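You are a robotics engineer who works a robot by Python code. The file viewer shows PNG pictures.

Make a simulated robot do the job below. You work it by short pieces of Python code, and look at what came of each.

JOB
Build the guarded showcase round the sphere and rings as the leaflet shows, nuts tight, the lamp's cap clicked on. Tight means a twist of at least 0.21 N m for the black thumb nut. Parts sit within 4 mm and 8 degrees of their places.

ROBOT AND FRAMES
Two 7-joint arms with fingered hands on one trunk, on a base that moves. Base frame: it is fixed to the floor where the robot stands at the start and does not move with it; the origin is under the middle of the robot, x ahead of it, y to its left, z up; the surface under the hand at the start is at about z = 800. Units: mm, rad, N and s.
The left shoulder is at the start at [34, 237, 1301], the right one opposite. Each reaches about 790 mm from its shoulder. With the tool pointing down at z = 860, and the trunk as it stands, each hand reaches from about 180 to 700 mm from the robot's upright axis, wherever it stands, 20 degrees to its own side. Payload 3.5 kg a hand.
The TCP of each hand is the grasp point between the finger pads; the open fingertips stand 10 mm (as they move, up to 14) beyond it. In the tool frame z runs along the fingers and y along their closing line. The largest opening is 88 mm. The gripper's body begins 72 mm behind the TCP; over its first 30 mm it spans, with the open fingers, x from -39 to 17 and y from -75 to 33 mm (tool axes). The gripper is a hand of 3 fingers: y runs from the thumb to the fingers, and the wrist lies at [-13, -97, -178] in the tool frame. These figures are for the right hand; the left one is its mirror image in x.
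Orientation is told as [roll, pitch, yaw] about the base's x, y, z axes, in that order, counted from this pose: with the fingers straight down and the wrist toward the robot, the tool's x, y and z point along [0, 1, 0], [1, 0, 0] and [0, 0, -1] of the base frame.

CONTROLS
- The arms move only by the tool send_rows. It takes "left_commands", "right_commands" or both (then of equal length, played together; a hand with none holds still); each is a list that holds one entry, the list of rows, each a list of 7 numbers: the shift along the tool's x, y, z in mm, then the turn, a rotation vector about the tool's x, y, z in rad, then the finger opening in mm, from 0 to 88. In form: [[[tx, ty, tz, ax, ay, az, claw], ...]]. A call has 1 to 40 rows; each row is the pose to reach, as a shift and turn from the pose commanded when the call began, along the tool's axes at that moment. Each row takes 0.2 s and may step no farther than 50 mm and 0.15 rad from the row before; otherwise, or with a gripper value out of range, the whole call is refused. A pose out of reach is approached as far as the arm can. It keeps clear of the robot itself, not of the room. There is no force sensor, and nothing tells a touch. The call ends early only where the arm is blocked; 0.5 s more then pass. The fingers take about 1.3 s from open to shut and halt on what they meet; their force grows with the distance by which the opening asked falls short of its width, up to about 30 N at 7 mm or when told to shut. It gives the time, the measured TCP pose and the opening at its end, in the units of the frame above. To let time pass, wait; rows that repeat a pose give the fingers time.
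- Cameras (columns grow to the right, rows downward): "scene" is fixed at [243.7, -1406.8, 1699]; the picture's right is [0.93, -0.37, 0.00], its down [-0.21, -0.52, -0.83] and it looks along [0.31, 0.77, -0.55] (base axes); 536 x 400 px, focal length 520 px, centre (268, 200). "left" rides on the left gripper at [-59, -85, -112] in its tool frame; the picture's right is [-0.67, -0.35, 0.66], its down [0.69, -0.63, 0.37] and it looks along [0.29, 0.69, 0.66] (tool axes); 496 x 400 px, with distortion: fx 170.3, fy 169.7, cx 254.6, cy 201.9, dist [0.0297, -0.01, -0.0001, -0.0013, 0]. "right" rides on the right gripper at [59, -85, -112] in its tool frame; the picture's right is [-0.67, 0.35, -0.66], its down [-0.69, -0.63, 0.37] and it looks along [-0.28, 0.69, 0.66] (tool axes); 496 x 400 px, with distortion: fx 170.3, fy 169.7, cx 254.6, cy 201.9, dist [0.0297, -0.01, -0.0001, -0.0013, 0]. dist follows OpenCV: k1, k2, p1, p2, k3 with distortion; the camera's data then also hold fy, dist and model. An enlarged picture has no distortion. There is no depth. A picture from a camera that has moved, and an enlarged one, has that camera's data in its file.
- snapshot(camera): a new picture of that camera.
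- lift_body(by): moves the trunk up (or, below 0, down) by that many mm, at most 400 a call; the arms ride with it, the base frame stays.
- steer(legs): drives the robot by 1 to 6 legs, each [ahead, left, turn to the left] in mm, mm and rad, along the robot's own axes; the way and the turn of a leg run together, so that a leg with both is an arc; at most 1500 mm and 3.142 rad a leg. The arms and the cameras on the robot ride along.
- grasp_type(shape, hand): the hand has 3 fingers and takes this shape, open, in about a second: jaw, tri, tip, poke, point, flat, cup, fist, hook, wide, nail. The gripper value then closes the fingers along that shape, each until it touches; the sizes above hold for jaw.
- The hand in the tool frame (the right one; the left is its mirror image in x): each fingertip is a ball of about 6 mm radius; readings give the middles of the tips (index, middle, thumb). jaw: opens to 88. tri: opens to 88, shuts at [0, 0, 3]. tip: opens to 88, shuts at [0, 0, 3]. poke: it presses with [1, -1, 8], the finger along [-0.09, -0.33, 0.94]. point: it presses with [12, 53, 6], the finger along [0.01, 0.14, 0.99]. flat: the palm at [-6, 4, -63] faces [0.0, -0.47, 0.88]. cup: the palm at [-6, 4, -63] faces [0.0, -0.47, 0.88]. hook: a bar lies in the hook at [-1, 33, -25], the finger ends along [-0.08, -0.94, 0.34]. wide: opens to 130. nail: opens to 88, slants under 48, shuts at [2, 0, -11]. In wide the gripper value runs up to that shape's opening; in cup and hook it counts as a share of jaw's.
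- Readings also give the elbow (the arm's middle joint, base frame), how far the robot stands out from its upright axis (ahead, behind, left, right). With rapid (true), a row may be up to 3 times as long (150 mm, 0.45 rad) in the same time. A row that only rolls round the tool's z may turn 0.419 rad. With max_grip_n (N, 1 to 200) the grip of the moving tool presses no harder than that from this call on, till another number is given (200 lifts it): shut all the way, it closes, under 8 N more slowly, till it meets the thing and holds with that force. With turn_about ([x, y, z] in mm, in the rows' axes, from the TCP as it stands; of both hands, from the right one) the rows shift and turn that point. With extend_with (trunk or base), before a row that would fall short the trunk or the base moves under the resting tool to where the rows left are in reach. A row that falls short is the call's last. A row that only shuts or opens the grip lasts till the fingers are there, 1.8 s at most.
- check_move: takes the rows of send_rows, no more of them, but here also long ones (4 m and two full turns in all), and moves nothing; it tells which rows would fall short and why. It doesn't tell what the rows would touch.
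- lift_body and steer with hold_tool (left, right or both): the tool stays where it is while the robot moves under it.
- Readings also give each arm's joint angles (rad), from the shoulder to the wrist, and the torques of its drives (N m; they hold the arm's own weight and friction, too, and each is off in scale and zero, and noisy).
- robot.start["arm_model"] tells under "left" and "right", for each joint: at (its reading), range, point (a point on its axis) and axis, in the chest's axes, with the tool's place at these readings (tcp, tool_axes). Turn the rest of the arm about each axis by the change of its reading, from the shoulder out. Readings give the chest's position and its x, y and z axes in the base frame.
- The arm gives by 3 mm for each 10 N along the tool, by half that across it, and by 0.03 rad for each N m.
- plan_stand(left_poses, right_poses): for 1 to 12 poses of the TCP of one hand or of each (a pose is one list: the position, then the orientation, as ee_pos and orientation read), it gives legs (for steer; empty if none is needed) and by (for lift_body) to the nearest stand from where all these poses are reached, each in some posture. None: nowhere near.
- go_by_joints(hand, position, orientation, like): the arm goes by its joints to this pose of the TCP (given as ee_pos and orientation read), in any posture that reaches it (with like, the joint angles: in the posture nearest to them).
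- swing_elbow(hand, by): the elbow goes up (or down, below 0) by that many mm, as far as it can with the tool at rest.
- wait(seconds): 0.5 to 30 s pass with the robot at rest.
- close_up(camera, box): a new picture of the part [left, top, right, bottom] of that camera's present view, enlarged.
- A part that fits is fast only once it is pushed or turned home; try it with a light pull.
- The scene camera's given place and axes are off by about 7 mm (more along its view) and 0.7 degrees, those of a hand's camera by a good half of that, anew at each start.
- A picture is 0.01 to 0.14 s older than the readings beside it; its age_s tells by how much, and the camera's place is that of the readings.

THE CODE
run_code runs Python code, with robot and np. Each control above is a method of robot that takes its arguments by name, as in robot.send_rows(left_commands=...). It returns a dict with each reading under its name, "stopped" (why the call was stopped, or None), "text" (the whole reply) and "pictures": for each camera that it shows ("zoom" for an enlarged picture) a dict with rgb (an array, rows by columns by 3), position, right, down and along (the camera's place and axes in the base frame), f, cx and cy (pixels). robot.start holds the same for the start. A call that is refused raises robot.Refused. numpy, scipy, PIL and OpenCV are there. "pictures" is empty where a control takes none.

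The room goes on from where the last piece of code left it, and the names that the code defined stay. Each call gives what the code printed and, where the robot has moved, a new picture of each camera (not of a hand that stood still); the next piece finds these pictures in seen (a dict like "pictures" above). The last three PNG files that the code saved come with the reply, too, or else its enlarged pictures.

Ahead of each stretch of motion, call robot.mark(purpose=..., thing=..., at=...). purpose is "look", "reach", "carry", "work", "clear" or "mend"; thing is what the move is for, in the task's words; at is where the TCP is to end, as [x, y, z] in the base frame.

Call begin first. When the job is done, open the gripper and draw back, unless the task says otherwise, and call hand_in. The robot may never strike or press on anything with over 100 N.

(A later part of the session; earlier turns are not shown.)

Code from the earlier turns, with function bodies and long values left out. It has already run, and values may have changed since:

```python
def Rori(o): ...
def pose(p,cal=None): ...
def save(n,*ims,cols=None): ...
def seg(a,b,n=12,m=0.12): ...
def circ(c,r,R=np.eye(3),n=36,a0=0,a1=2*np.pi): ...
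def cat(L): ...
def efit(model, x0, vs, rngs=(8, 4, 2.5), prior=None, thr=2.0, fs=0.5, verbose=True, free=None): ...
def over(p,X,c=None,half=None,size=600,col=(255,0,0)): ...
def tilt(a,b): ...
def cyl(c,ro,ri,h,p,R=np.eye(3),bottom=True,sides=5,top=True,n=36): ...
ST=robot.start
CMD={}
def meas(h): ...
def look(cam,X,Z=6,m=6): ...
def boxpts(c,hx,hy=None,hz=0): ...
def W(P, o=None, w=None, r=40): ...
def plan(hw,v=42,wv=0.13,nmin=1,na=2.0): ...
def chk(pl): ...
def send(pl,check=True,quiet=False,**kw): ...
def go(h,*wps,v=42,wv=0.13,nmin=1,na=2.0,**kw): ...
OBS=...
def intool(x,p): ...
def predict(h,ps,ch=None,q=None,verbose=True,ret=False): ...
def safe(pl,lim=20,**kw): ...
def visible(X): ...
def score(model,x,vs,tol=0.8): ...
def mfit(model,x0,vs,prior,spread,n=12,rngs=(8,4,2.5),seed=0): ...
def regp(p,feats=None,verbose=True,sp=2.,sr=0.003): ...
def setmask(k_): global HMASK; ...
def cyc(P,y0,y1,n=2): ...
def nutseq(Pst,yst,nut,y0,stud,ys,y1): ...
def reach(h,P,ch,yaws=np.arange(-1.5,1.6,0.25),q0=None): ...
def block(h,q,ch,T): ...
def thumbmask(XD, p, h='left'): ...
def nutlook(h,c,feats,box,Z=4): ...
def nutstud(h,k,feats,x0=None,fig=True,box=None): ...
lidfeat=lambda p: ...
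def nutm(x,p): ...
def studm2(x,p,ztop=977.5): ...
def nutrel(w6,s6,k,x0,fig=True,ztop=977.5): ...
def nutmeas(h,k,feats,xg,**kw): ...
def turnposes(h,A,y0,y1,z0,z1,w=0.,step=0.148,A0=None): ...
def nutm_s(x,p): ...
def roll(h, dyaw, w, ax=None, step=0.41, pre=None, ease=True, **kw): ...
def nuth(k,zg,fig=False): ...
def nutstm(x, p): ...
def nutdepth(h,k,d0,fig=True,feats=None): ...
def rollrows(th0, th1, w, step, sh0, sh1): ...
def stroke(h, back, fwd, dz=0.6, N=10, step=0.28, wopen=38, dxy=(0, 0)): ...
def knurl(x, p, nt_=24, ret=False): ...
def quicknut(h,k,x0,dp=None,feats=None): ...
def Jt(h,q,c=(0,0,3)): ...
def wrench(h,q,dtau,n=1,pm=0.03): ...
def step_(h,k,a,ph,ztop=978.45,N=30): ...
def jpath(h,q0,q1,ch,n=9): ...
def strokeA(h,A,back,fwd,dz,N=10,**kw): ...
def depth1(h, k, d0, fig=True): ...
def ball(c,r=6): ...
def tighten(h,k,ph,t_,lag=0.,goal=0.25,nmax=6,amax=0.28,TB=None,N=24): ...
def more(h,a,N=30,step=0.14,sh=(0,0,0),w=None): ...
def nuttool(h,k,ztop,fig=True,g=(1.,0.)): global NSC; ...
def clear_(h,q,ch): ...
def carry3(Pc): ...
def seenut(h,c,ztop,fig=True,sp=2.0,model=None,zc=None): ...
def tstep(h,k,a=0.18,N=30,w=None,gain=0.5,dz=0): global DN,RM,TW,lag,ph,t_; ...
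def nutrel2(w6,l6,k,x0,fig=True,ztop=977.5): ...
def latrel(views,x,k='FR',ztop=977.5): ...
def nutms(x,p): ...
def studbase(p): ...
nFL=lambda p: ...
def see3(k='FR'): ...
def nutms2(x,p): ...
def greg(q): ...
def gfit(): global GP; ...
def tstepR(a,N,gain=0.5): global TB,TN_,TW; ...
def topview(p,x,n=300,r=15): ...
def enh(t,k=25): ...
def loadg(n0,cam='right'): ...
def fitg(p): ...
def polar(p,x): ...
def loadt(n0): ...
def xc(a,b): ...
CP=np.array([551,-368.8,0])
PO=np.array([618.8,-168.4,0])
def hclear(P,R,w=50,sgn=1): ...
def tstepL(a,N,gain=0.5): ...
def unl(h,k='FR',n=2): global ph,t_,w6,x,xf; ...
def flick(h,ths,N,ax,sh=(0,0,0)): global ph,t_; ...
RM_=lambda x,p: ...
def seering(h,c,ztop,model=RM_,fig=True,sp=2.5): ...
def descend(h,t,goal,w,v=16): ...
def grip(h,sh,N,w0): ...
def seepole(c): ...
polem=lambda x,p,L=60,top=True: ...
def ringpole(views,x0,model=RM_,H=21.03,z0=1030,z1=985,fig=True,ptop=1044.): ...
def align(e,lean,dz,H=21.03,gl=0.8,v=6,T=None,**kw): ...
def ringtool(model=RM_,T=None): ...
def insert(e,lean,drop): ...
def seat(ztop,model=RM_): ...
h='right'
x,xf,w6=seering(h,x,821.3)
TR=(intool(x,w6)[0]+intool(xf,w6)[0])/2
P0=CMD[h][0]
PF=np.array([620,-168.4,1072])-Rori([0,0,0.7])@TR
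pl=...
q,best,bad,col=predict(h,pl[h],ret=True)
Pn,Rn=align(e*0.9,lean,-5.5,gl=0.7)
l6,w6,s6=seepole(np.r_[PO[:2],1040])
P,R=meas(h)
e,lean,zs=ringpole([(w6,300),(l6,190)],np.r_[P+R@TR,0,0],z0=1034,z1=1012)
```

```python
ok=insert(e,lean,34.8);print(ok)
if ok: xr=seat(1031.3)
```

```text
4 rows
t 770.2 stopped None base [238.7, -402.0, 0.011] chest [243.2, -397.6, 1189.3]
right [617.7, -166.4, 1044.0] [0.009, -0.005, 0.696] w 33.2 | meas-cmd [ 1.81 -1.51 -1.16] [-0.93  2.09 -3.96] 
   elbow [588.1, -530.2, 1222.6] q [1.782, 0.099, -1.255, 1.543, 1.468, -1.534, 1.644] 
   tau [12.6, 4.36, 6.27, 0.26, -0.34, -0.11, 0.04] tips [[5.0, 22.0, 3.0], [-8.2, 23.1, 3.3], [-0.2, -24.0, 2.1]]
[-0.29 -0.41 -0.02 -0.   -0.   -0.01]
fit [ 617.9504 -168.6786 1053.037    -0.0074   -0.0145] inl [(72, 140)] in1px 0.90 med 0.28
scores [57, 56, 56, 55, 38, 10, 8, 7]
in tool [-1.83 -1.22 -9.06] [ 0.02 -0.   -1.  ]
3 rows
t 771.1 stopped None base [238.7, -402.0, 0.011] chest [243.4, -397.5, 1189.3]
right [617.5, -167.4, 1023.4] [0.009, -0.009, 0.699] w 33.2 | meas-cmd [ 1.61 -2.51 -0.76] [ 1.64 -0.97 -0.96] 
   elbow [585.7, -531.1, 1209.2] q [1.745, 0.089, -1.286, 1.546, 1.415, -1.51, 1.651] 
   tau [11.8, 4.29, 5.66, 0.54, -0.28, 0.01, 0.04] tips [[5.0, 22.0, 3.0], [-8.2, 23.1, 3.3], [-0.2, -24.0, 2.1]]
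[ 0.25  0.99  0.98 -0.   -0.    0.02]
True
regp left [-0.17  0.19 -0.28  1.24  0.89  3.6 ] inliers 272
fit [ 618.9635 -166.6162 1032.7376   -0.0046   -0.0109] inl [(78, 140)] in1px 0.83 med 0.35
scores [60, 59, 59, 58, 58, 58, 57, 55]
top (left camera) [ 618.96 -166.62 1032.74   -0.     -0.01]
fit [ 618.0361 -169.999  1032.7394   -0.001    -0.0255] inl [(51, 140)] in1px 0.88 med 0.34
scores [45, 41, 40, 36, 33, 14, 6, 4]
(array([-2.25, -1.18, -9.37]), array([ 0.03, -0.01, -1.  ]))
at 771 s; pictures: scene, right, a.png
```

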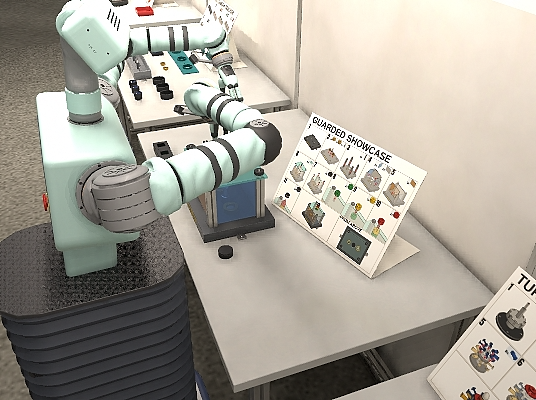

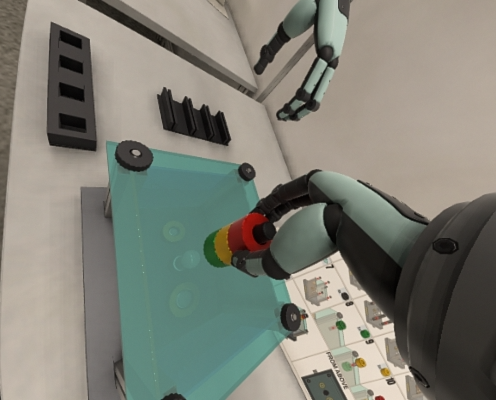

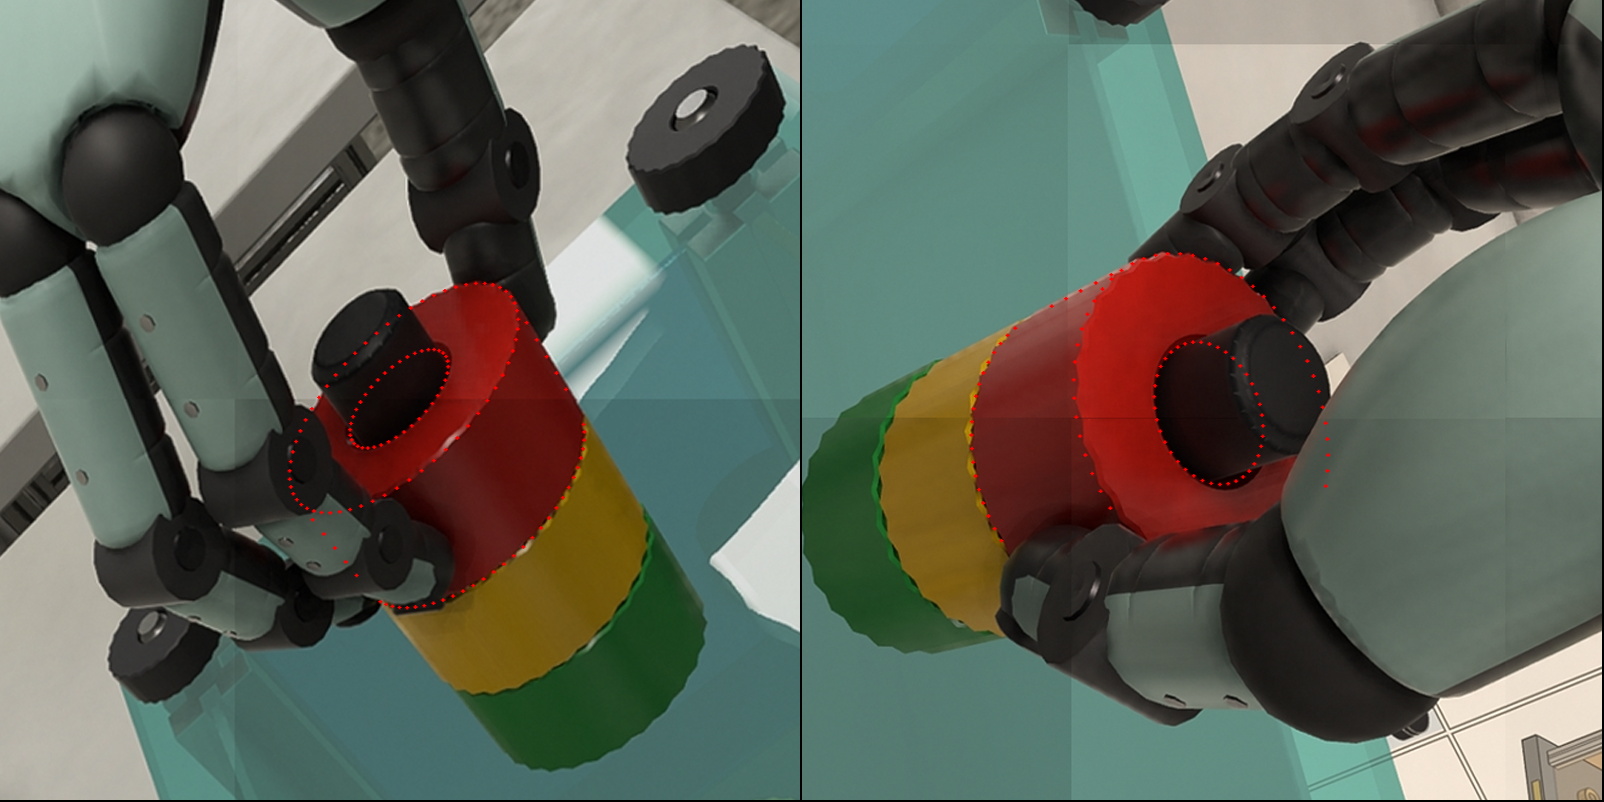

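```python
print(OBS)
P0,R0,_=CMD[h];print(P0,CP)
for yaw in (0.3,0.5,0.7,0.9,1.1):
    pl=plan({h:[W([P0[0],P0[1],1072],None,54,r=18),W([585,-350,1070],(0.7+yaw)/2,54,r=60),W([551,-375,900],yaw,54),W([551,-368.8,845],yaw,54),W([551,-368.8,812],yaw,54)]},42,0.13,1,2.0)
    print(yaw,len(pl[h]));q,best,bad,col=predict(h,pl[h],ret=True)
```

```text
{'table': ([784, -170, 787], [345, 600, 13], array([[1., 0., 0.],
       [0., 1., 0.],
       [0., 0., 1.]])), 'plate': ([616.7, -168.6, 815], [105, 135, 15], array([[ 1.  ,  0.02,  0.  ],
       [-0.02,  1.  , -0.  ],
       [-0.  ,  0.  ,  1.  ]])), 'leaflet': (array([ 881.9 , -372.65,  931.8 ]), [211, 151, 3], array([[ 0.26,  0.48, -0.84],
       [-0.97,  0.13, -0.22],
       [ 0.  ,  0.87,  0.49]])), 'postFL': ([np.float64(550.3148761687067), np.float64(-67.52223933855227), 889], [12, 12, 89], array([[1., 0., 0.],
       [0., 1., 0.],
       [0., 0., 1.]])), 'postBL': ([np.float64(690.2865778461525), np.float64(-70.33697369904526), 889], [12, 12, 89], array([[1., 0., 0.],
       [0., 1., 0.],
       [0., 0., 1.]])), 'postBR': ([np.float64(686.2655287597339), np.float64(-270.2965475239677), 889], [12, 12, 89], array([[1., 0., 0.],
       [0., 1., 0.],
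       [0., 0., 1.]])), 'postFR': ([np.float64(546.2938270822882), np.float64(-267.4818131634747), 889], [12, 12, 89], array([[1., 0., 0.],
       [0., 1., 0.],
       [0., 0., 1.]])), 'case': ([618.3, -168.9, 894], [72, 102, 64], array([[ 1.  ,  0.02,  0.  ],
       [-0.02,  1.  , -0.  ],
       [-0.  ,  0.  ,  1.  ]])), 'rack': ([747, 179, 817], [90, 50, 17], array([[1., 0., 0.],
       [0., 1., 0.],
       [0., 0., 1.]])), 'lid': ([619, -168.5, 963], [88, 118, 3], array([[ 1.  ,  0.02,  0.  ],
       [-0.02,  1.  , -0.  ],
       [-0.  ,  0.  ,  1.  ]])), 'prack': ([513, 162, 816], [24, 114, 16], array([[1., 0., 0.],
       [0., 1., 0.],
       [0., 0., 1.]])), 'nutFL': ([550.4, -67.4, 973], [14, 14, 7], array([[1., 0., 0.],
       [0., 1., 0.],
       [0., 0., 1.]])), 'nutBL': ([690.3, -70.3, 973], [14, 14, 7], array([[1., 0., 0.],
       [0., 1., 0.],
       [0., 0., 1.]])), 'nutBR': ([686.3, -270.3, 973], [14, 14, 7], array([[1., 0., 0.],
       [0., 1., 0.],
       [0., 0., 1.]])), 'cap': ([551, -368.8, 808], [20, 20, 8], array([[1., 0., 0.],
       [0., 1., 0.],
       [0., 0., 1.]])), 'nutFR': ([546.4, -267.5, 973], [14, 14, 7], array([[1., 0., 0.],
       [0., 1., 0.],
       [0., 0., 1.]])), 'gring': ([618.8, -168.4, 987], [20, 20, 21.5], array([[1., 0., 0.],
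       [0., 1., 0.],
       [0., 0., 1.]])), 'pole': ([619.3, -168.3, 1005], [8, 8, 39], array([[1., 0., 0.],
       [0., 1., 0.],
       [0., 0., 1.]]))}
[ 615.89 -164.89 1024.16] [ 551.  -368.8    0. ]
0.3 16
right end elbow [ 585.5  -647.41 1093.74] q [ 1.33  0.37 -1.82  2.09  0.92 -1.78  2.52] bad [] column 33 
   near: {'cap': (47, 15, 'palm'), 'pole': (36, 0, 'palm')}
0.5 16
right end elbow [ 572.83 -682.31 1073.05] q [ 1.22  0.46 -1.73  2.11  0.77 -1.62  2.17] bad [] column 40 
   near: {'cap': (47, 15, 'palm'), 'pole': (36, 0, 'palm')}
0.7 16
right end elbow [ 556.52 -711.58 1054.79] q [ 1.11  0.53 -1.64  2.12  0.69 -1.45  1.8 ] bad [] column 51 
   near: {'cap': (47, 15, 'palm'), 'pole': (36, 0, 'palm')}
0.9 16
right end elbow [ 540.3  -732.71 1040.24] q [ 1.02  0.58 -1.53  2.11  0.69 -1.28  1.42] bad [] column 64 
   near: {'cap': (47, 15, 'palm'), 'pole': (36, 0, 'palm')}
1.1 16
right end elbow [ 527.99 -745.23 1030.36] q [ 0.95  0.61 -1.44  2.08  0.79 -1.14  1.04] bad [] column 80 
   near: {'cap': (47, 15, 'palm'), 'pole': (36, 0, 'palm')}
at 771 s; pictures: none, as the robot has not moved
```

```python
print([ (j['range']) for j in robot.start['arm_model']['right']['joints']] if 'joints' in robot.start['arm_model']['right'] else robot.start['arm_model']['right'].keys())
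P0,R0,_=CMD[h]
pl2=plan({h:[W([P0[0]+1,P0[1],1074],None,54,r=16),W([585,-350,1072],0.8,54,r=60),W([551,-378,915],0.9,54),W([551,-369,848],0.9,54)]},42,0.13,1,2.0)
print(chk(pl2));print(pl2[h][:4])
```

```text
dict_keys(['at', 'range', 'point', 'axis', 'slides', 'tcp', 'tool_axes'])
every row is in reach
right fingertips at the last pose, as now bent (base frame): [[561.0, -350.0, 845.0], [573.0, -358.0, 845.0], [536.0, -389.0, 846.0]]
[(array([ 615.99, -164.89, 1028.92]), array([[-0.64,  0.76,  0.  ],
       [ 0.76,  0.64,  0.01],
       [ 0.01,  0.01, -1.  ]]), np.float64(5.154901323257378)), (array([ 616.22, -164.89, 1040.41]), array([[-0.64,  0.76,  0.  ],
       [ 0.76,  0.64,  0.01],
       [ 0.01,  0.01, -1.  ]]), np.float64(17.599934010560354)), (array([ 616.47, -164.89, 1052.84]), array([[-0.64,  0.76,  0.  ],
       [ 0.76,  0.64,  0.01],
       [ 0.01,  0.01, -1.  ]]), np.float64(31.070340323680984)), (array([ 616.53, -166.  , 1065.26]), array([[-0.64,  0.76,  0.  ],
       [ 0.76,  0.64,  0.01],
       [ 0.01,  0.01, -1.  ]]), np.float64(44.54074658845116))]
at 771 s; pictures: scene
```

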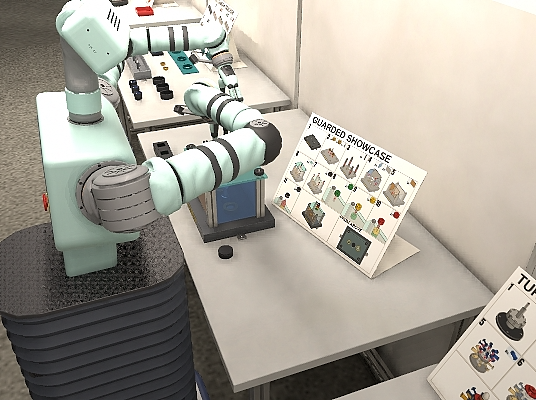

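```python
P0,R0,_=CMD[h]
robot.mark(purpose="clear",thing="red ring",at=[float(P0[0]),float(P0[1]),1074.])
send({h:[(P0-[0,0,1],R0,0.),(P0-[0,0,1],R0,54.)]},max_grip_n=8)
pl2=plan({h:[W([P0[0]+1,P0[1],1074],None,54,r=16),W([585,-350,1072],0.8,54,r=60),W([551,-378,915],0.9,54),W([551,-369,848],0.9,54)]},42,0.13,1,2.0)
robot.mark(purpose="reach",thing="lamp's cap",at=[551,-369,848])
safe(pl2,lim=15)
def CM_(x,p): return thumbmask(cyl(x[:3],19.89,0,15.98,p,tilt(x[3],x[4])),p) if False else cyl(x[:3],19.89,0,15.98,p,tilt(x[3],x[4]))
```

```text
2 rows
t 772.6 stopped None base [238.7, -402.0, 0.011] chest [243.2, -397.6, 1189.3]
right [617.1, -166.9, 1022.4] [0.008, -0.006, 0.698] w 54.0 | meas-cmd [ 1.21 -2.01 -0.76] [-1.06  0.68 -1.97] 
   elbow [586.9, -528.7, 1205.8] q [1.744, 0.089, -1.288, 1.545, 1.412, -1.508, 1.651] 
   tau [12.52, 4.15, 6.23, 0.34, -0.31, -0.07, 0.01] tips [[5.0, 32.9, 4.1], [-9.2, 33.1, 3.0], [-1.1, -33.9, 2.2]]
right end elbow [ 550.83 -733.82 1059.01] q [ 1.08  0.61 -1.49  2.2   0.8  -1.36  1.45] bad [] column 86 
   near: {'pole': (46, 0, 'palm')}
12 rows
t 775.4 stopped None base [238.7, -402.0, 0.011] chest [241.5, -398.2, 1193.4]
right [551.2, -370.9, 846.9] [0.006, 0.005, 0.9] w 54.0 | meas-cmd [ 0.2 -1.9 -1.1] [-0.19  7.81 -0.02] 
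   elbow [545.6, -738.7, 1055.0] q [1.058, 0.604, -1.471, 2.19, 0.81, -1.367, 1.435] 
   tau [9.91, 2.13, 4.83, 3.14, -0.33, -0.09, 0.03] tips [[5.0, 32.9, 4.1], [-9.2, 33.1, 3.0], [-1.1, -33.9, 2.2]]
at 775 s; pictures: scene, right
```

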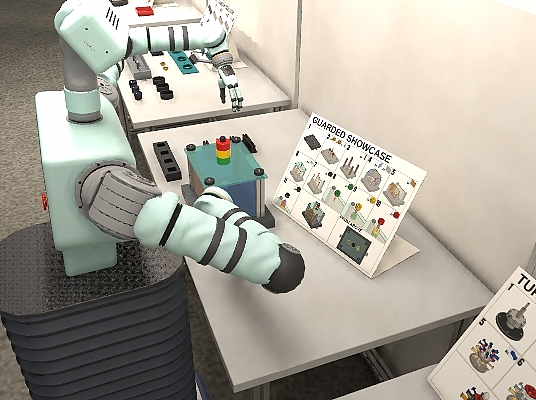

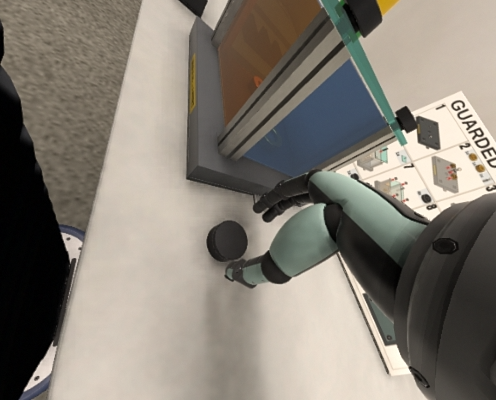

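```python
CM_=lambda x,p: thumbmask(cyl(x[:3],19.89,0,15.98,p,tilt(x[3],x[4]),n=60),p)
x,xf,w6=seering(h,CP,816.3,model=CM_);print(x,xf)
setmask('open');lw=look('left',boxpts([618,-169,930],110,140,130),Z=4);regp(lw,['plate',lidfeat,'FL','BL',nFL]);l6=look('left',boxpts([618.8,-168.4,1010],35,35,55),Z=6);l6['dp']=lw['dp'].copy()
s6=look('scene',boxpts([618.8,-168.4,1005],45,45,60))
L6free=l6
xr=mfit(RM_,np.r_[PO[:2],1031.5,0,0],[l6],[1,1,3,.02,.02],np.array([.5,0,2,0,0]),n=8,rngs=(14,8,4,2.5));print('red',xr)
PT_=lambda x,p: cyl(x[:3],7.9,0,11,p,top=False,bottom=False,sides=10)
save('b.png',over(l6,visible(RM_(xr,l6)[0]),c=np.r_[PO[:2],1020],half=300,size=900),over(s6,np.array([[618.8,-168.4,1044.]]),c=np.r_[PO[:2],1005],half=150,size=900))
```

```text
fit [ 552.308  -368.1377  815.64      0.        0.    ] inl [(85, 100)] in1px 0.91 med 0.19
scores [79, 78, 77, 77, 77, 77, 76, 76, 76, 76, 32, 17, 15, 8]
in tool [ 0.66  3.01 31.25] free depth [ 0.63  3.08 31.37]
[ 552.31 -368.14  815.64    0.      0.  ] [ 552.37 -368.1   815.52    0.      0.  ]
regp left [ 0.02  0.39 -0.33  0.7   1.01  2.61] inliers 273
fit [ 619.0946 -166.7208 1032.6691   -0.0025    0.0006] inl [(92, 140)] in1px 0.88 med 0.32
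scores [79, 79, 79, 78, 77, 76, 75, 73]
red [ 619.09 -166.72 1032.67   -0.      0.  ]
at 775 s; pictures: a.png, b.png
```

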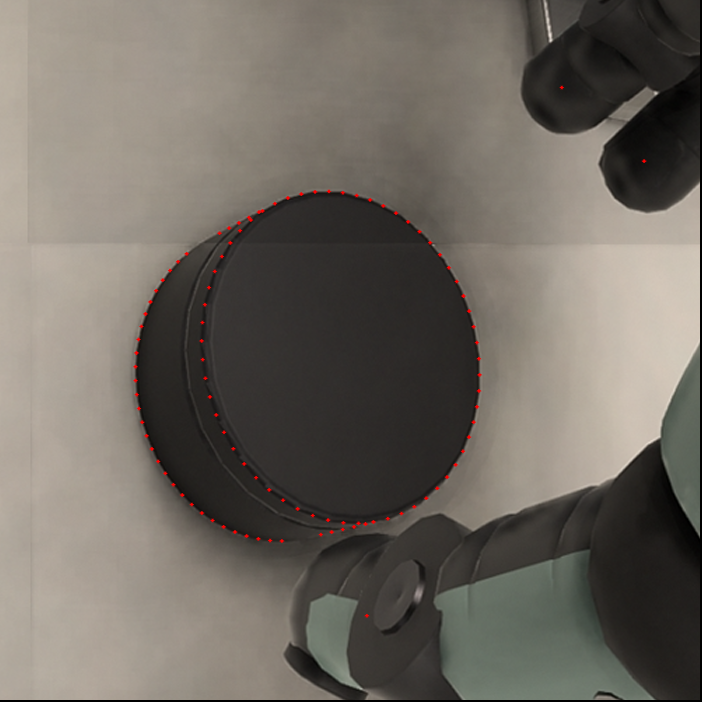

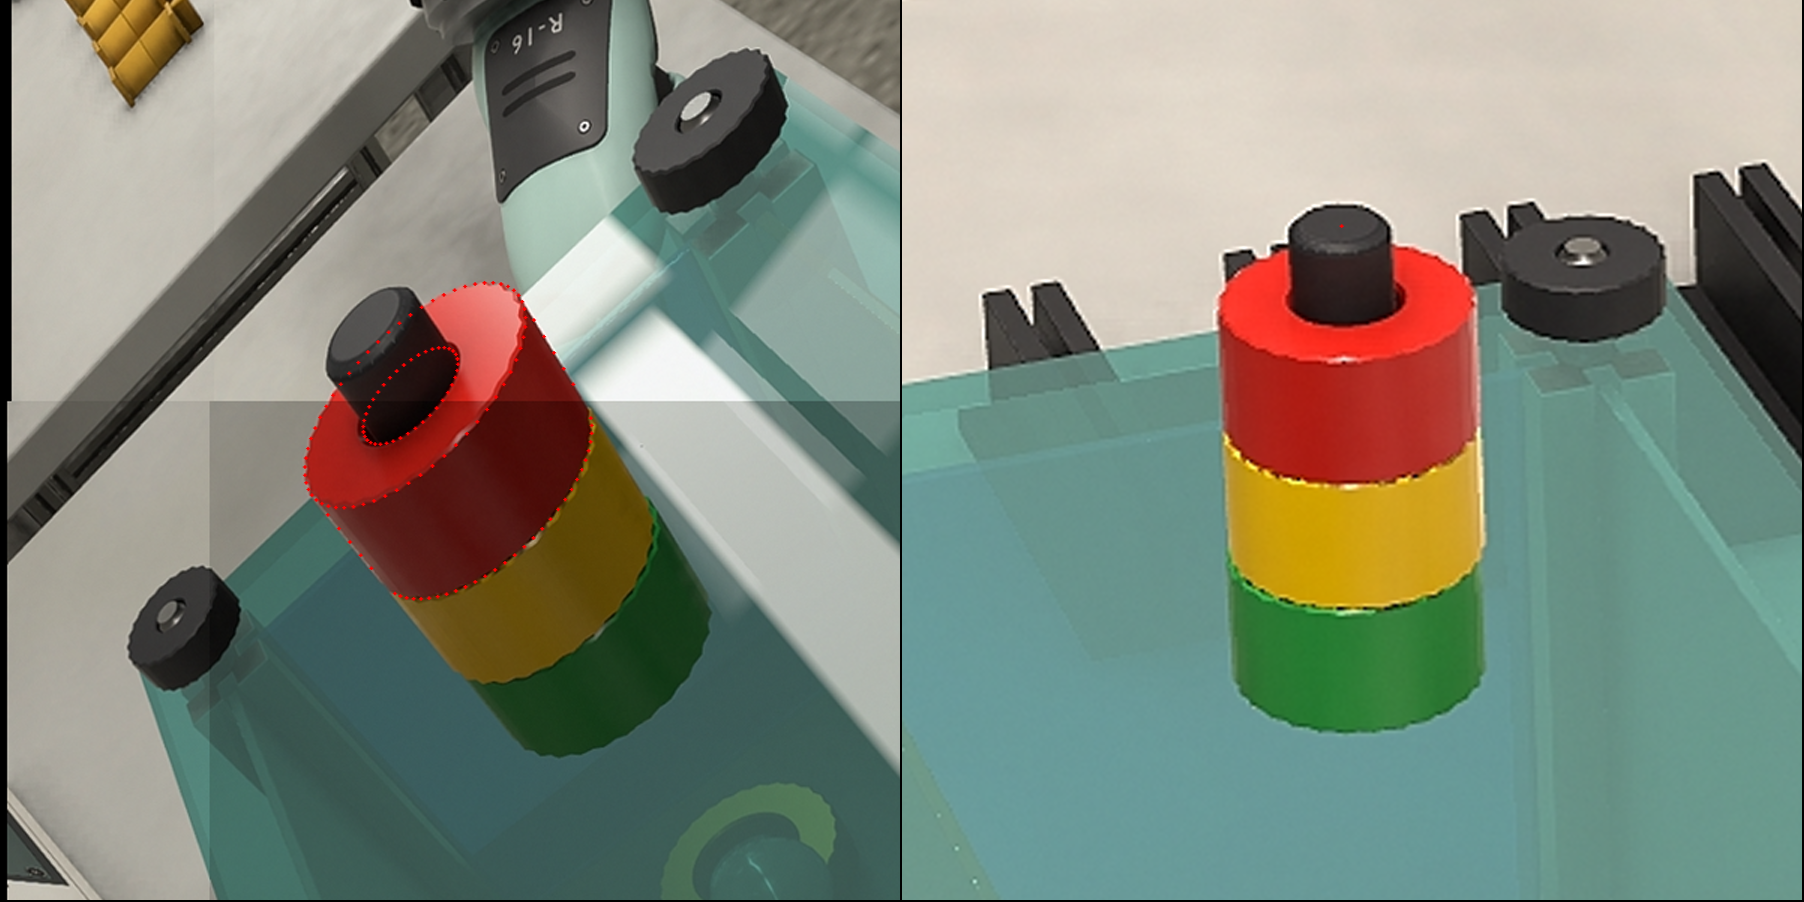

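```python
def stub(x,p):
    c=np.array(x[:3]);o,_=pose(p);v=o-c;az=np.arctan2(v[1],v[0]);d=np.arccos(7.9/np.hypot(v[0],v[1]));L=[]
    for s_ in(-1,1):
        e=c+7.9*np.array([np.cos(az+s_*d),np.sin(az+s_*d),0]);L.append(seg(e-[0,0,2],e-[0,0,10],12,0.01))
    return cat(L)
def redo(x,p): return cyl(x[:3],19.61,0,21.03,p,n=60,sides=10)
A=[];b=[];ims=[]
for p,hf in((l6,200),(s6,90)):
    o,_=pose(p);d=(PO-o)[:2];d/=np.linalg.norm(d);n=np.array([-d[1],d[0]])
    xr=efit(redo,np.r_[PO[:2],1032.],[p],prior=[2,2,2],rngs=(10,6,4,2.5,2),verbose=False)
    xp=efit(stub,np.r_[xr[:2],xr[2]+12],[p],prior=[1,1,.01],rngs=(8,4,2.5,2),verbose=False)
    print(p['cam'],n,xr,xp,(xp[:2]-xr[:2])@n,score(redo,xr,[p]),score(stub,xp,[p]));A.append(n);b.append((xp[:2]-xr[:2])@n)
    ims.append(over(p,np.vstack([redo(xr,p)[0],stub(xp,p)[0]]),c=np.r_[PO[:2],1030],half=hf,size=900))
DPR=np.linalg.solve(A,b);print('pole - red',DPR);save('a.png',*ims)
```

```text
left [ 1.   -0.01] [ 619.11 -166.63 1032.72] [ 618.63 -167.25 1044.72] -0.46916013161492204 71 23
scene [-0.96  0.29] [ 616.06 -178.62 1036.55] [ 615.45 -178.32 1048.55] 0.6805058540049864 84 24
pole - red [-0.46  0.83]
at 775 s; pictures: a.png
```

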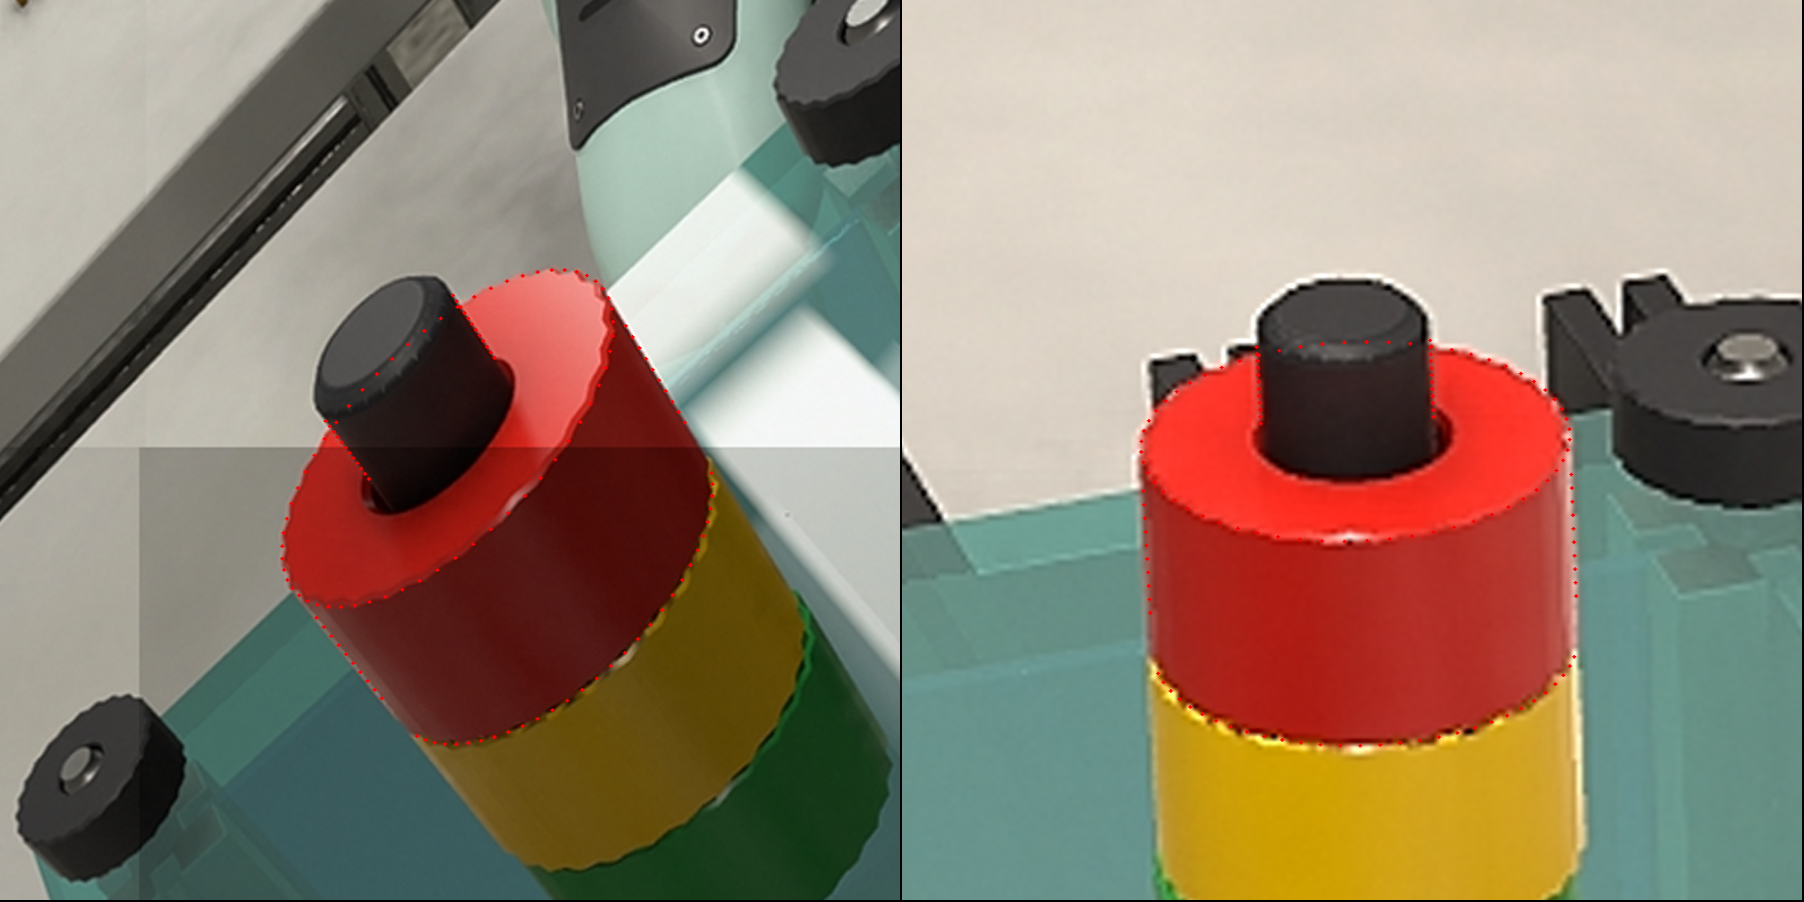

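```python
robot.mark(purpose="reach",thing="lamp's cap",at=[552,-368,812])
t=(intool(x,w6)[0]+intool(xf,w6)[0])/2
descend(h,t,np.array([-1.3,-0.5,-3.6]),52)
x,xf,w6=seering(h,x,816.3,model=CM_);print(x,xf)
```

```text
4 rows
t 776.5 stopped None base [238.7, -402.0, 0.011] chest [241.4, -398.4, 1193.4]
right [552.0, -368.9, 813.0] [0.005, 0.004, 0.896] w 52.5 | meas-cmd [ 0.32 -3.89 -0.09] [-0.01  6.4  -4.01] 
   elbow [535.1, -733.2, 1037.5] q [0.993, 0.576, -1.504, 2.105, 0.709, -1.293, 1.395] 
   tau [9.67, 2.18, 4.7, 3.21, -0.33, 0.05, 0.0] tips [[4.8, 32.3, 4.5], [-9.4, 32.4, 2.7], [-0.2, -32.9, 1.4]]
fit [ 552.6865 -368.5108  816.2463    0.        0.    ] inl [(60, 100)] in1px 0.75 med 0.42
scores [48, 39, 37, 37, 36, 35, 23, 21, 20, 19, 18, 18, 17, 13]
in tool [-0.28  0.72 -3.25] free depth [-0.5   1.12 -2.56]
[ 552.69 -368.51  816.25    0.      0.  ] [ 553.11 -368.34  815.55    0.      0.  ]
at 776 s; pictures: scene, right, a.png
```

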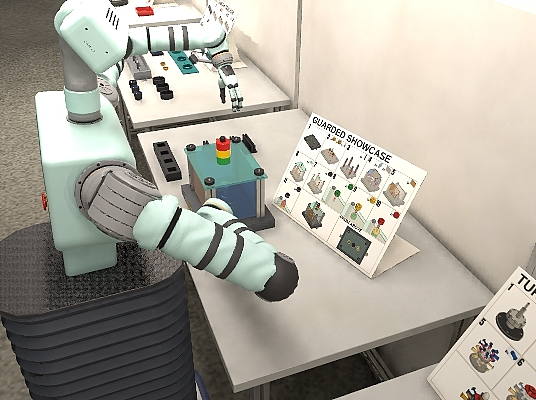

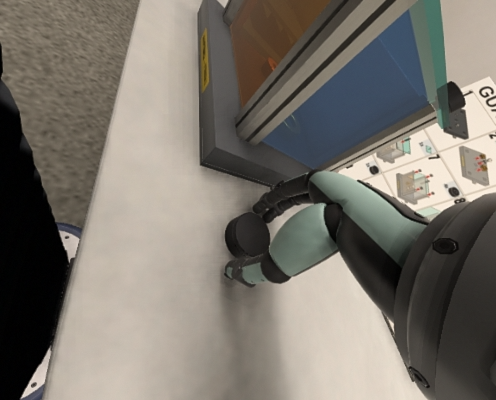

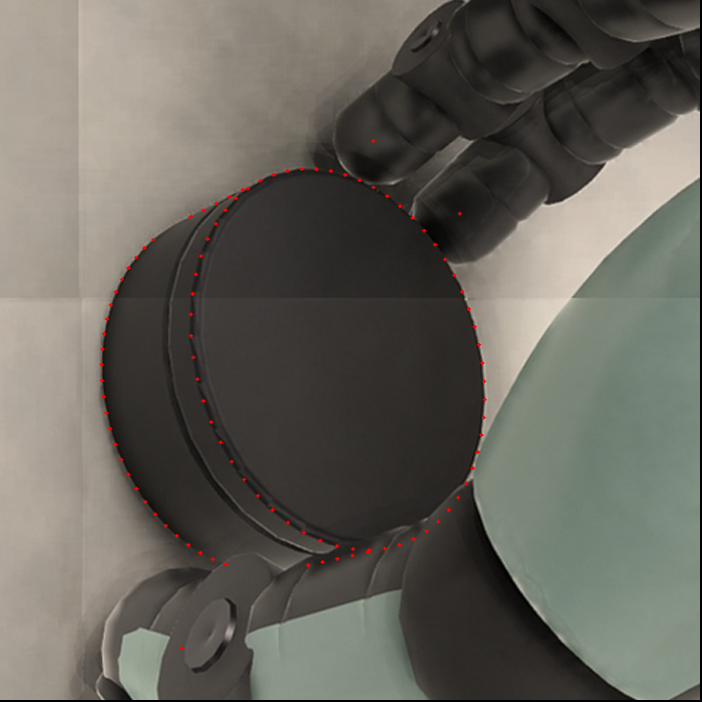

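```python
grip(h,[0.5,0.9,1.1],10,49)
x,xf,w6=seering(h,x,816.3,model=CM_);print(x,xf)
```

```text
t 777.9 stopped None base [238.7, -402.0, 0.011] chest [241.4, -398.4, 1193.4]
right [551.6, -366.4, 813.3] [0.005, 0.004, 0.896] w 34.3 | meas-cmd [-0.25 -2.4   1.31] [-0.01  6.4  -4.01] 
   elbow [535.2, -734.8, 1033.5] q [0.993, 0.569, -1.504, 2.1, 0.707, -1.293, 1.395] 
   tau [9.62, 1.78, 4.76, 3.2, -0.26, 0.01, 0.0] tips [[5.1, 21.5, 2.5], [-9.2, 22.2, 2.6], [0.0, -25.1, 1.9]]
fit [ 552.5059 -368.7869  817.0863    0.        0.    ] inl [(42, 100)] in1px 0.67 med 0.70
scores [24, 22, 21, 20, 18, 17, 16, 15, 13, 12, 11, 7, 7, 3]
in tool [-2.18 -1.31 -3.79] free depth [-2.37 -0.85 -3.18]
[ 552.51 -368.79  817.09    0.      0.  ] [ 552.94 -368.55  816.47    0.      0.  ]
at 778 s; pictures: scene, right, a.png
```

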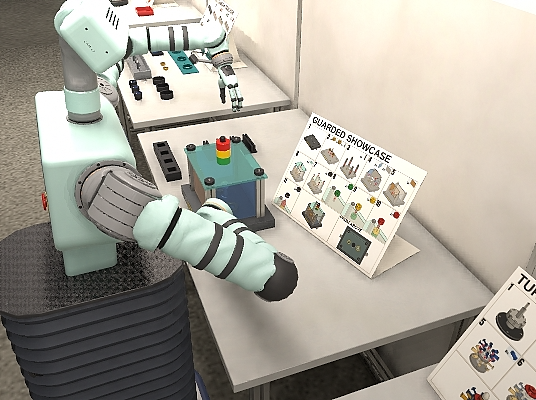

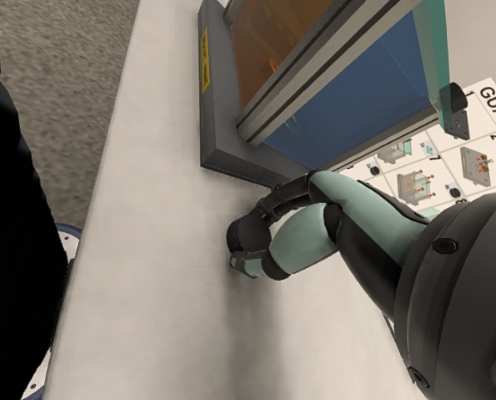

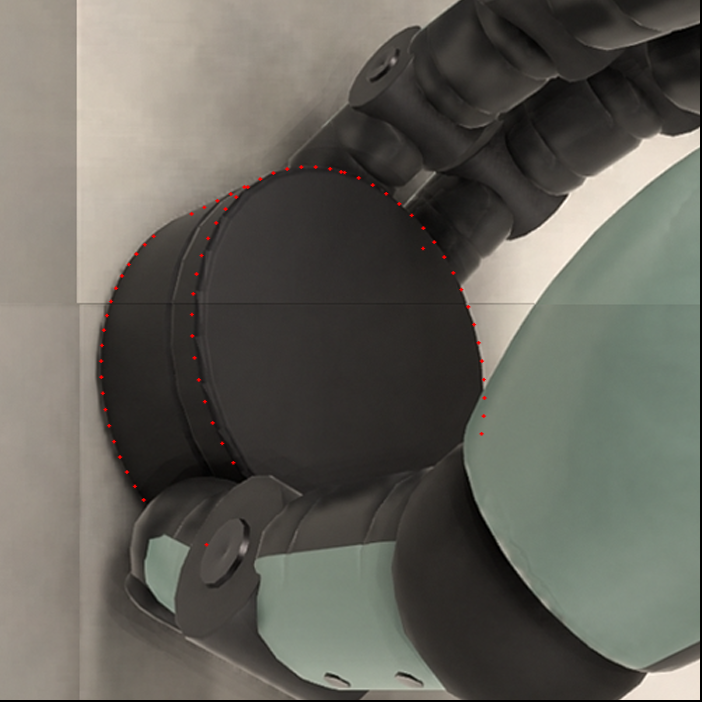

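```python
TR=(intool(x,w6)[0]+intool(xf,w6)[0])/2;print(TR)
OBS.pop('cap',None)
P0=CMD[h][0]
PF=np.array([617.6,-168.2,1068])-Rori([0,0,0.7])@TR;print(PF)
pl=plan({h:[W(P0+[0,-4,80],None,0,r=30),W([575,-352,1078],0.8,0,r=60),W(PF+[-8,-50,20],0.7,0,r=25),W(PF,0.7,0)]},42,0.13,1,2.0)
print([ (p[0].round().tolist()) for p in pl[h]])
print([hclear(*p) for p in pl[h]][:20] if True else '')
```

```text
[-2.27 -1.08 -3.49]
[ 616.96 -165.76 1064.51]
[[552.0, -365.0, 828.0], [552.0, -367.0, 867.0], [554.0, -366.0, 908.0], [559.0, -363.0, 950.0], [564.0, -359.0, 991.0], [570.0, -355.0, 1032.0], [578.0, -335.0, 1067.0], [589.0, -298.0, 1080.0], [599.0, -257.0, 1083.0], [608.0, -217.0, 1082.0], [615.0, -180.0, 1070.0], [617.0, -166.0, 1065.0]]
[np.float64(17.966430925477198), np.float64(44.96108894705201), np.float64(46.88342667828964), np.float64(54.3558983092445), np.float64(52.604445811884766), np.float64(65.26011317050981), np.float64(83.51907873323546), np.float64(91.25726169862342), np.float64(65.32122029035695), np.float64(32.70390010640448), np.float64(16.388993395055422), np.float64(10.51238107944505)]
at 778 s; pictures: none, as the robot has not moved
```

```python
robot.mark(purpose="carry",thing="lamp's cap",at=[float(v) for v in PF])
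safe(pl,lim=15,max_grip_n=10)
l6,w6,s6=seepole(np.r_[PO[:2],1040]); P,R=meas(h)
c0=P+R@TR
save('a.png',over(w6,visible(CM_(np.r_[c0,0,0],w6)[0]),c=c0-[0,0,20],half=330,size=900),over(l6,visible(CM_(np.r_[c0,0,0],l6)[0]),c=c0-[0,0,20],half=220,size=900))
```

```text
right end elbow [ 584.07 -522.53 1220.6 ] q [ 1.76  0.08 -1.18  1.52  1.49 -1.61  1.61] bad [] column 73 
   near: {}
12 rows
t 780.8 stopped None base [238.7, -402.0, 0.011] chest [241.6, -397.3, 1195.0]
right [618.6, -167.7, 1063.8] [0.001, 0.006, 0.7] w 31.9 | meas-cmd [ 1.64 -1.94 -0.71] [-3.1   5.23 -0.  ] 
   elbow [585.9, -527.5, 1229.2] q [1.784, 0.098, -1.206, 1.527, 1.51, -1.588, 1.621] 
   tau [12.17, 5.09, 5.88, 0.29, -0.32, 0.02, 0.04] tips [[5.1, 21.5, 2.5], [-9.9, 22.3, 2.8], [-0.6, -23.7, 2.8]]
regp left [-0.53  0.69 -0.88 -0.23  2.12  5.42] inliers 276
at 781 s; pictures: scene, right, a.png
```

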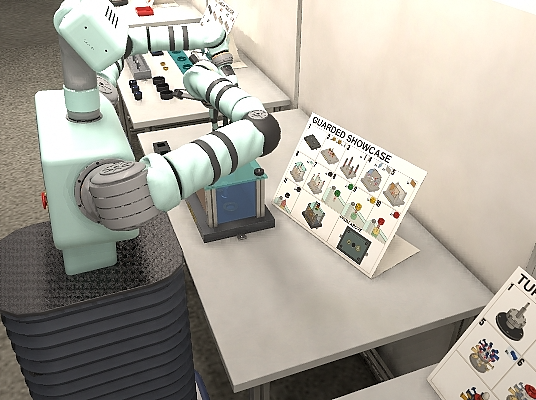

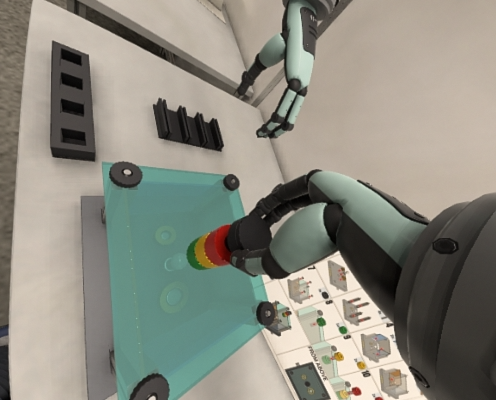

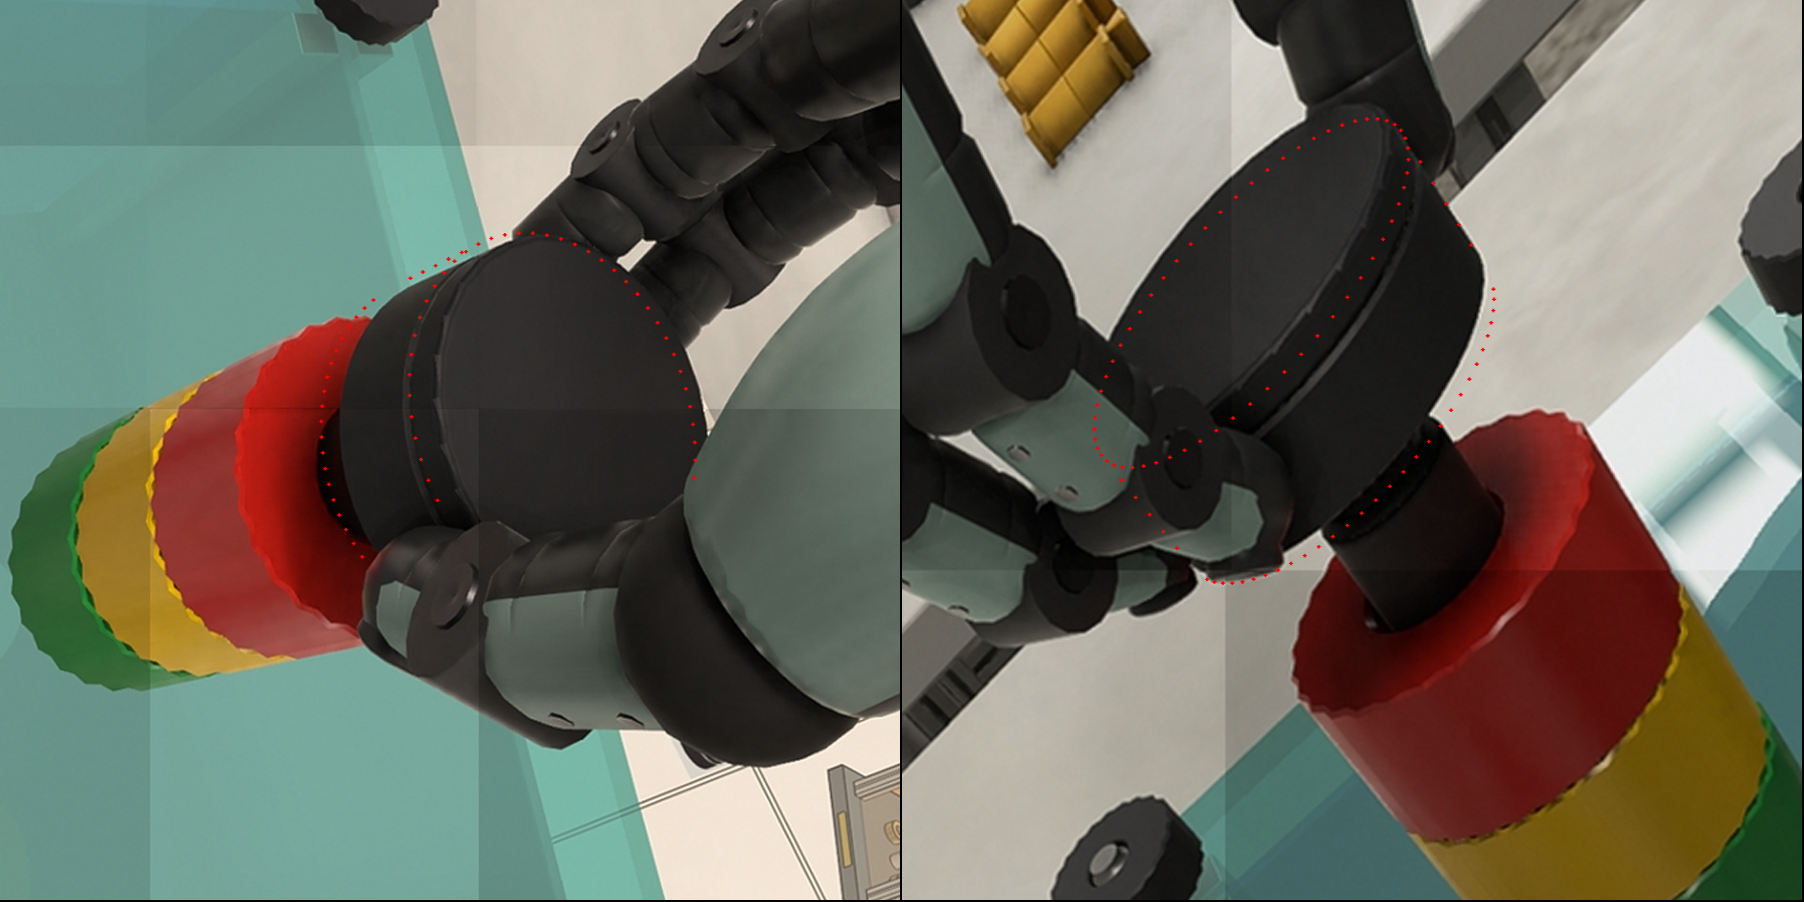

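```python
def handmask(XD,p):
    # hide points behind the right hand's fingers, seen from any camera
    X,D=XD;X=X.copy();o,_=pose(p);hid=np.zeros(len(X),bool)
    if p['cam']=='right': return thumbmask(XD,p)
    P,R=meas('right');P=P+HOFF
    for k,t in enumerate(np.array(ST['right_fingertips'])):
        s=-1 if k==2 else 1
        for dz,dy,r_ in[(0,0,8),(-6,2,8.5),(-12,5,9),(-18,8,9.5),(-26,12,10),(-34,15,11)]:
            cc=P+R@(t+[0,s*dy,dz]);d=(X-o)/np.linalg.norm(X-o,axis=1,keepdims=True);ss=d@(cc-o)
            hid|=(np.linalg.norm(cc-o-ss[:,None]*d,axis=1)<r_)&(ss<np.linalg.norm(X-o,axis=1)+3)
    X[hid]=o+np.array([0,0,1e4]);return X,D
HOFF=np.zeros(3)
def arcs(c,R,p):
    o,_=pose(p);v=R.T@(o-c);az=np.arctan2(v[1],v[0]);d=np.arccos(20/np.hypot(v[0],v[1]));return az,d
def CAP(x,p):
    c=np.array(x[:3]);R=tilt(x[3],x[4]);az,d=arcs(c,R,p);z=R[:,2]
    L=[circ(c-z*0.2,19.7,R,36,az+d*1.08,az+2*np.pi-d*1.08),circ(c-z*15.9,19.85,R,36,az-d*0.88,az+d*0.88)]
    for s_ in(-1,1):
        e=c+R@(20*np.array([np.cos(az+s_*d),np.sin(az+s_*d),0]));L.append(seg(e-z*6,e-z*14.5,8,0.01))
    return handmask(cat(L),p)
def STK(x,p):
    c=np.array(x[:3]);R=tilt(x[3],x[4]);az,d=arcs(c,R,p);z=R[:,2]
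    L=[circ(c,19.61,R,40,az-d*1.15,az+d*1.15),circ(c-z*21.6,19.8,R,24,az-d*0.85,az+d*0.85)]
    for s_ in(-1,1):
        e=c+R@(19.9*np.array([np.cos(az+s_*d),np.sin(az+s_*d),0]));L.append(seg(e-z*2,e-z*20,16,0.01))
    return handmask(cat(L),p)
def bestfit(model,x0,p,prior,offs,rngs=(14,8,4,2.5,2)):
    c=[]
    for o in offs:
        try: y=efit(model,np.array(x0)+np.r_[o,np.zeros(len(x0)-3)],[p],prior=prior,rngs=rngs,verbose=False);c.append((score(model,y,[p]),y))
        except Exception: pass
    return max(c,key=lambda r:r[0])
def cappole(views,c0,fig=True,a0=(0,0)):
    A=[];b=[];bt=[];ims=[];out=[]
    for p,hf in views:
        o,_=pose(p);d=(PO-o)[:2];d/=np.linalg.norm(d);n=np.array([-d[1],d[0]]);n3=np.r_[n,0]
        offs=[n3*s+[0,0,dz] for s in(-2.5,0,2.5) for dz in(-2,0,2)]
        s1,xs=bestfit(STK,np.r_[PO[:2]-DPR,1032.,0,0],p,[3,3,3,.003,.003],offs)
        s2,xc=bestfit(CAP,np.r_[c0,a0],p,[3,3,3,.04,.04],offs)
        ax=tilt(xc[3],xc[4])[:,2];mo=xc[:3]-16*ax;e3=mo-xs[:3]-np.r_[DPR,0];lt=(ax-tilt(xs[3],xs[4])[:,2])[:2]
        A.append(n);b.append(e3[:2]@n);bt.append(lt@n);out.append((xs,xc))
        print(p['cam'],'stack',xs[:3],s1,'| cap',xc[:3],s2,'mouth-red',e3,'lean',(lt*1e3).round(),'| off %.2f'%b[-1])
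        ims.append(over(p,np.vstack([visible(CAP(xc,p)[0]),visible(STK(xs,p)[0])]),c=(xc[:3]+xs[:3])/2-[0,0,8],half=hf,size=900))
    if fig: save('a.png',*ims)
    e=np.linalg.solve(A,b);lean=np.linalg.solve(A,bt);print('mouth offset',e,'lean',lean*1e3);return e,lean,out
e,lean,out=cappole([(w6,300),(l6,190)],c0+[1,0,1])
```

```text
right stack [ 620.19 -169.46 1031.77] 49 | cap [ 620.36 -171.07 1068.64] 43 mouth-red [ 0.59 -2.08 20.87] lean [ 20. -21.] | off -2.12
left stack [ 619.26 -167.92 1032.43] 61 | cap [ 619.7  -168.21 1069.83] 49 mouth-red [ 0.49 -1.27 21.4 ] lean [30. 21.] | off 0.51
mouth offset [ 0.48 -2.09] lean [ 29.81 -20.17]
at 781 s; pictures: a.png
```

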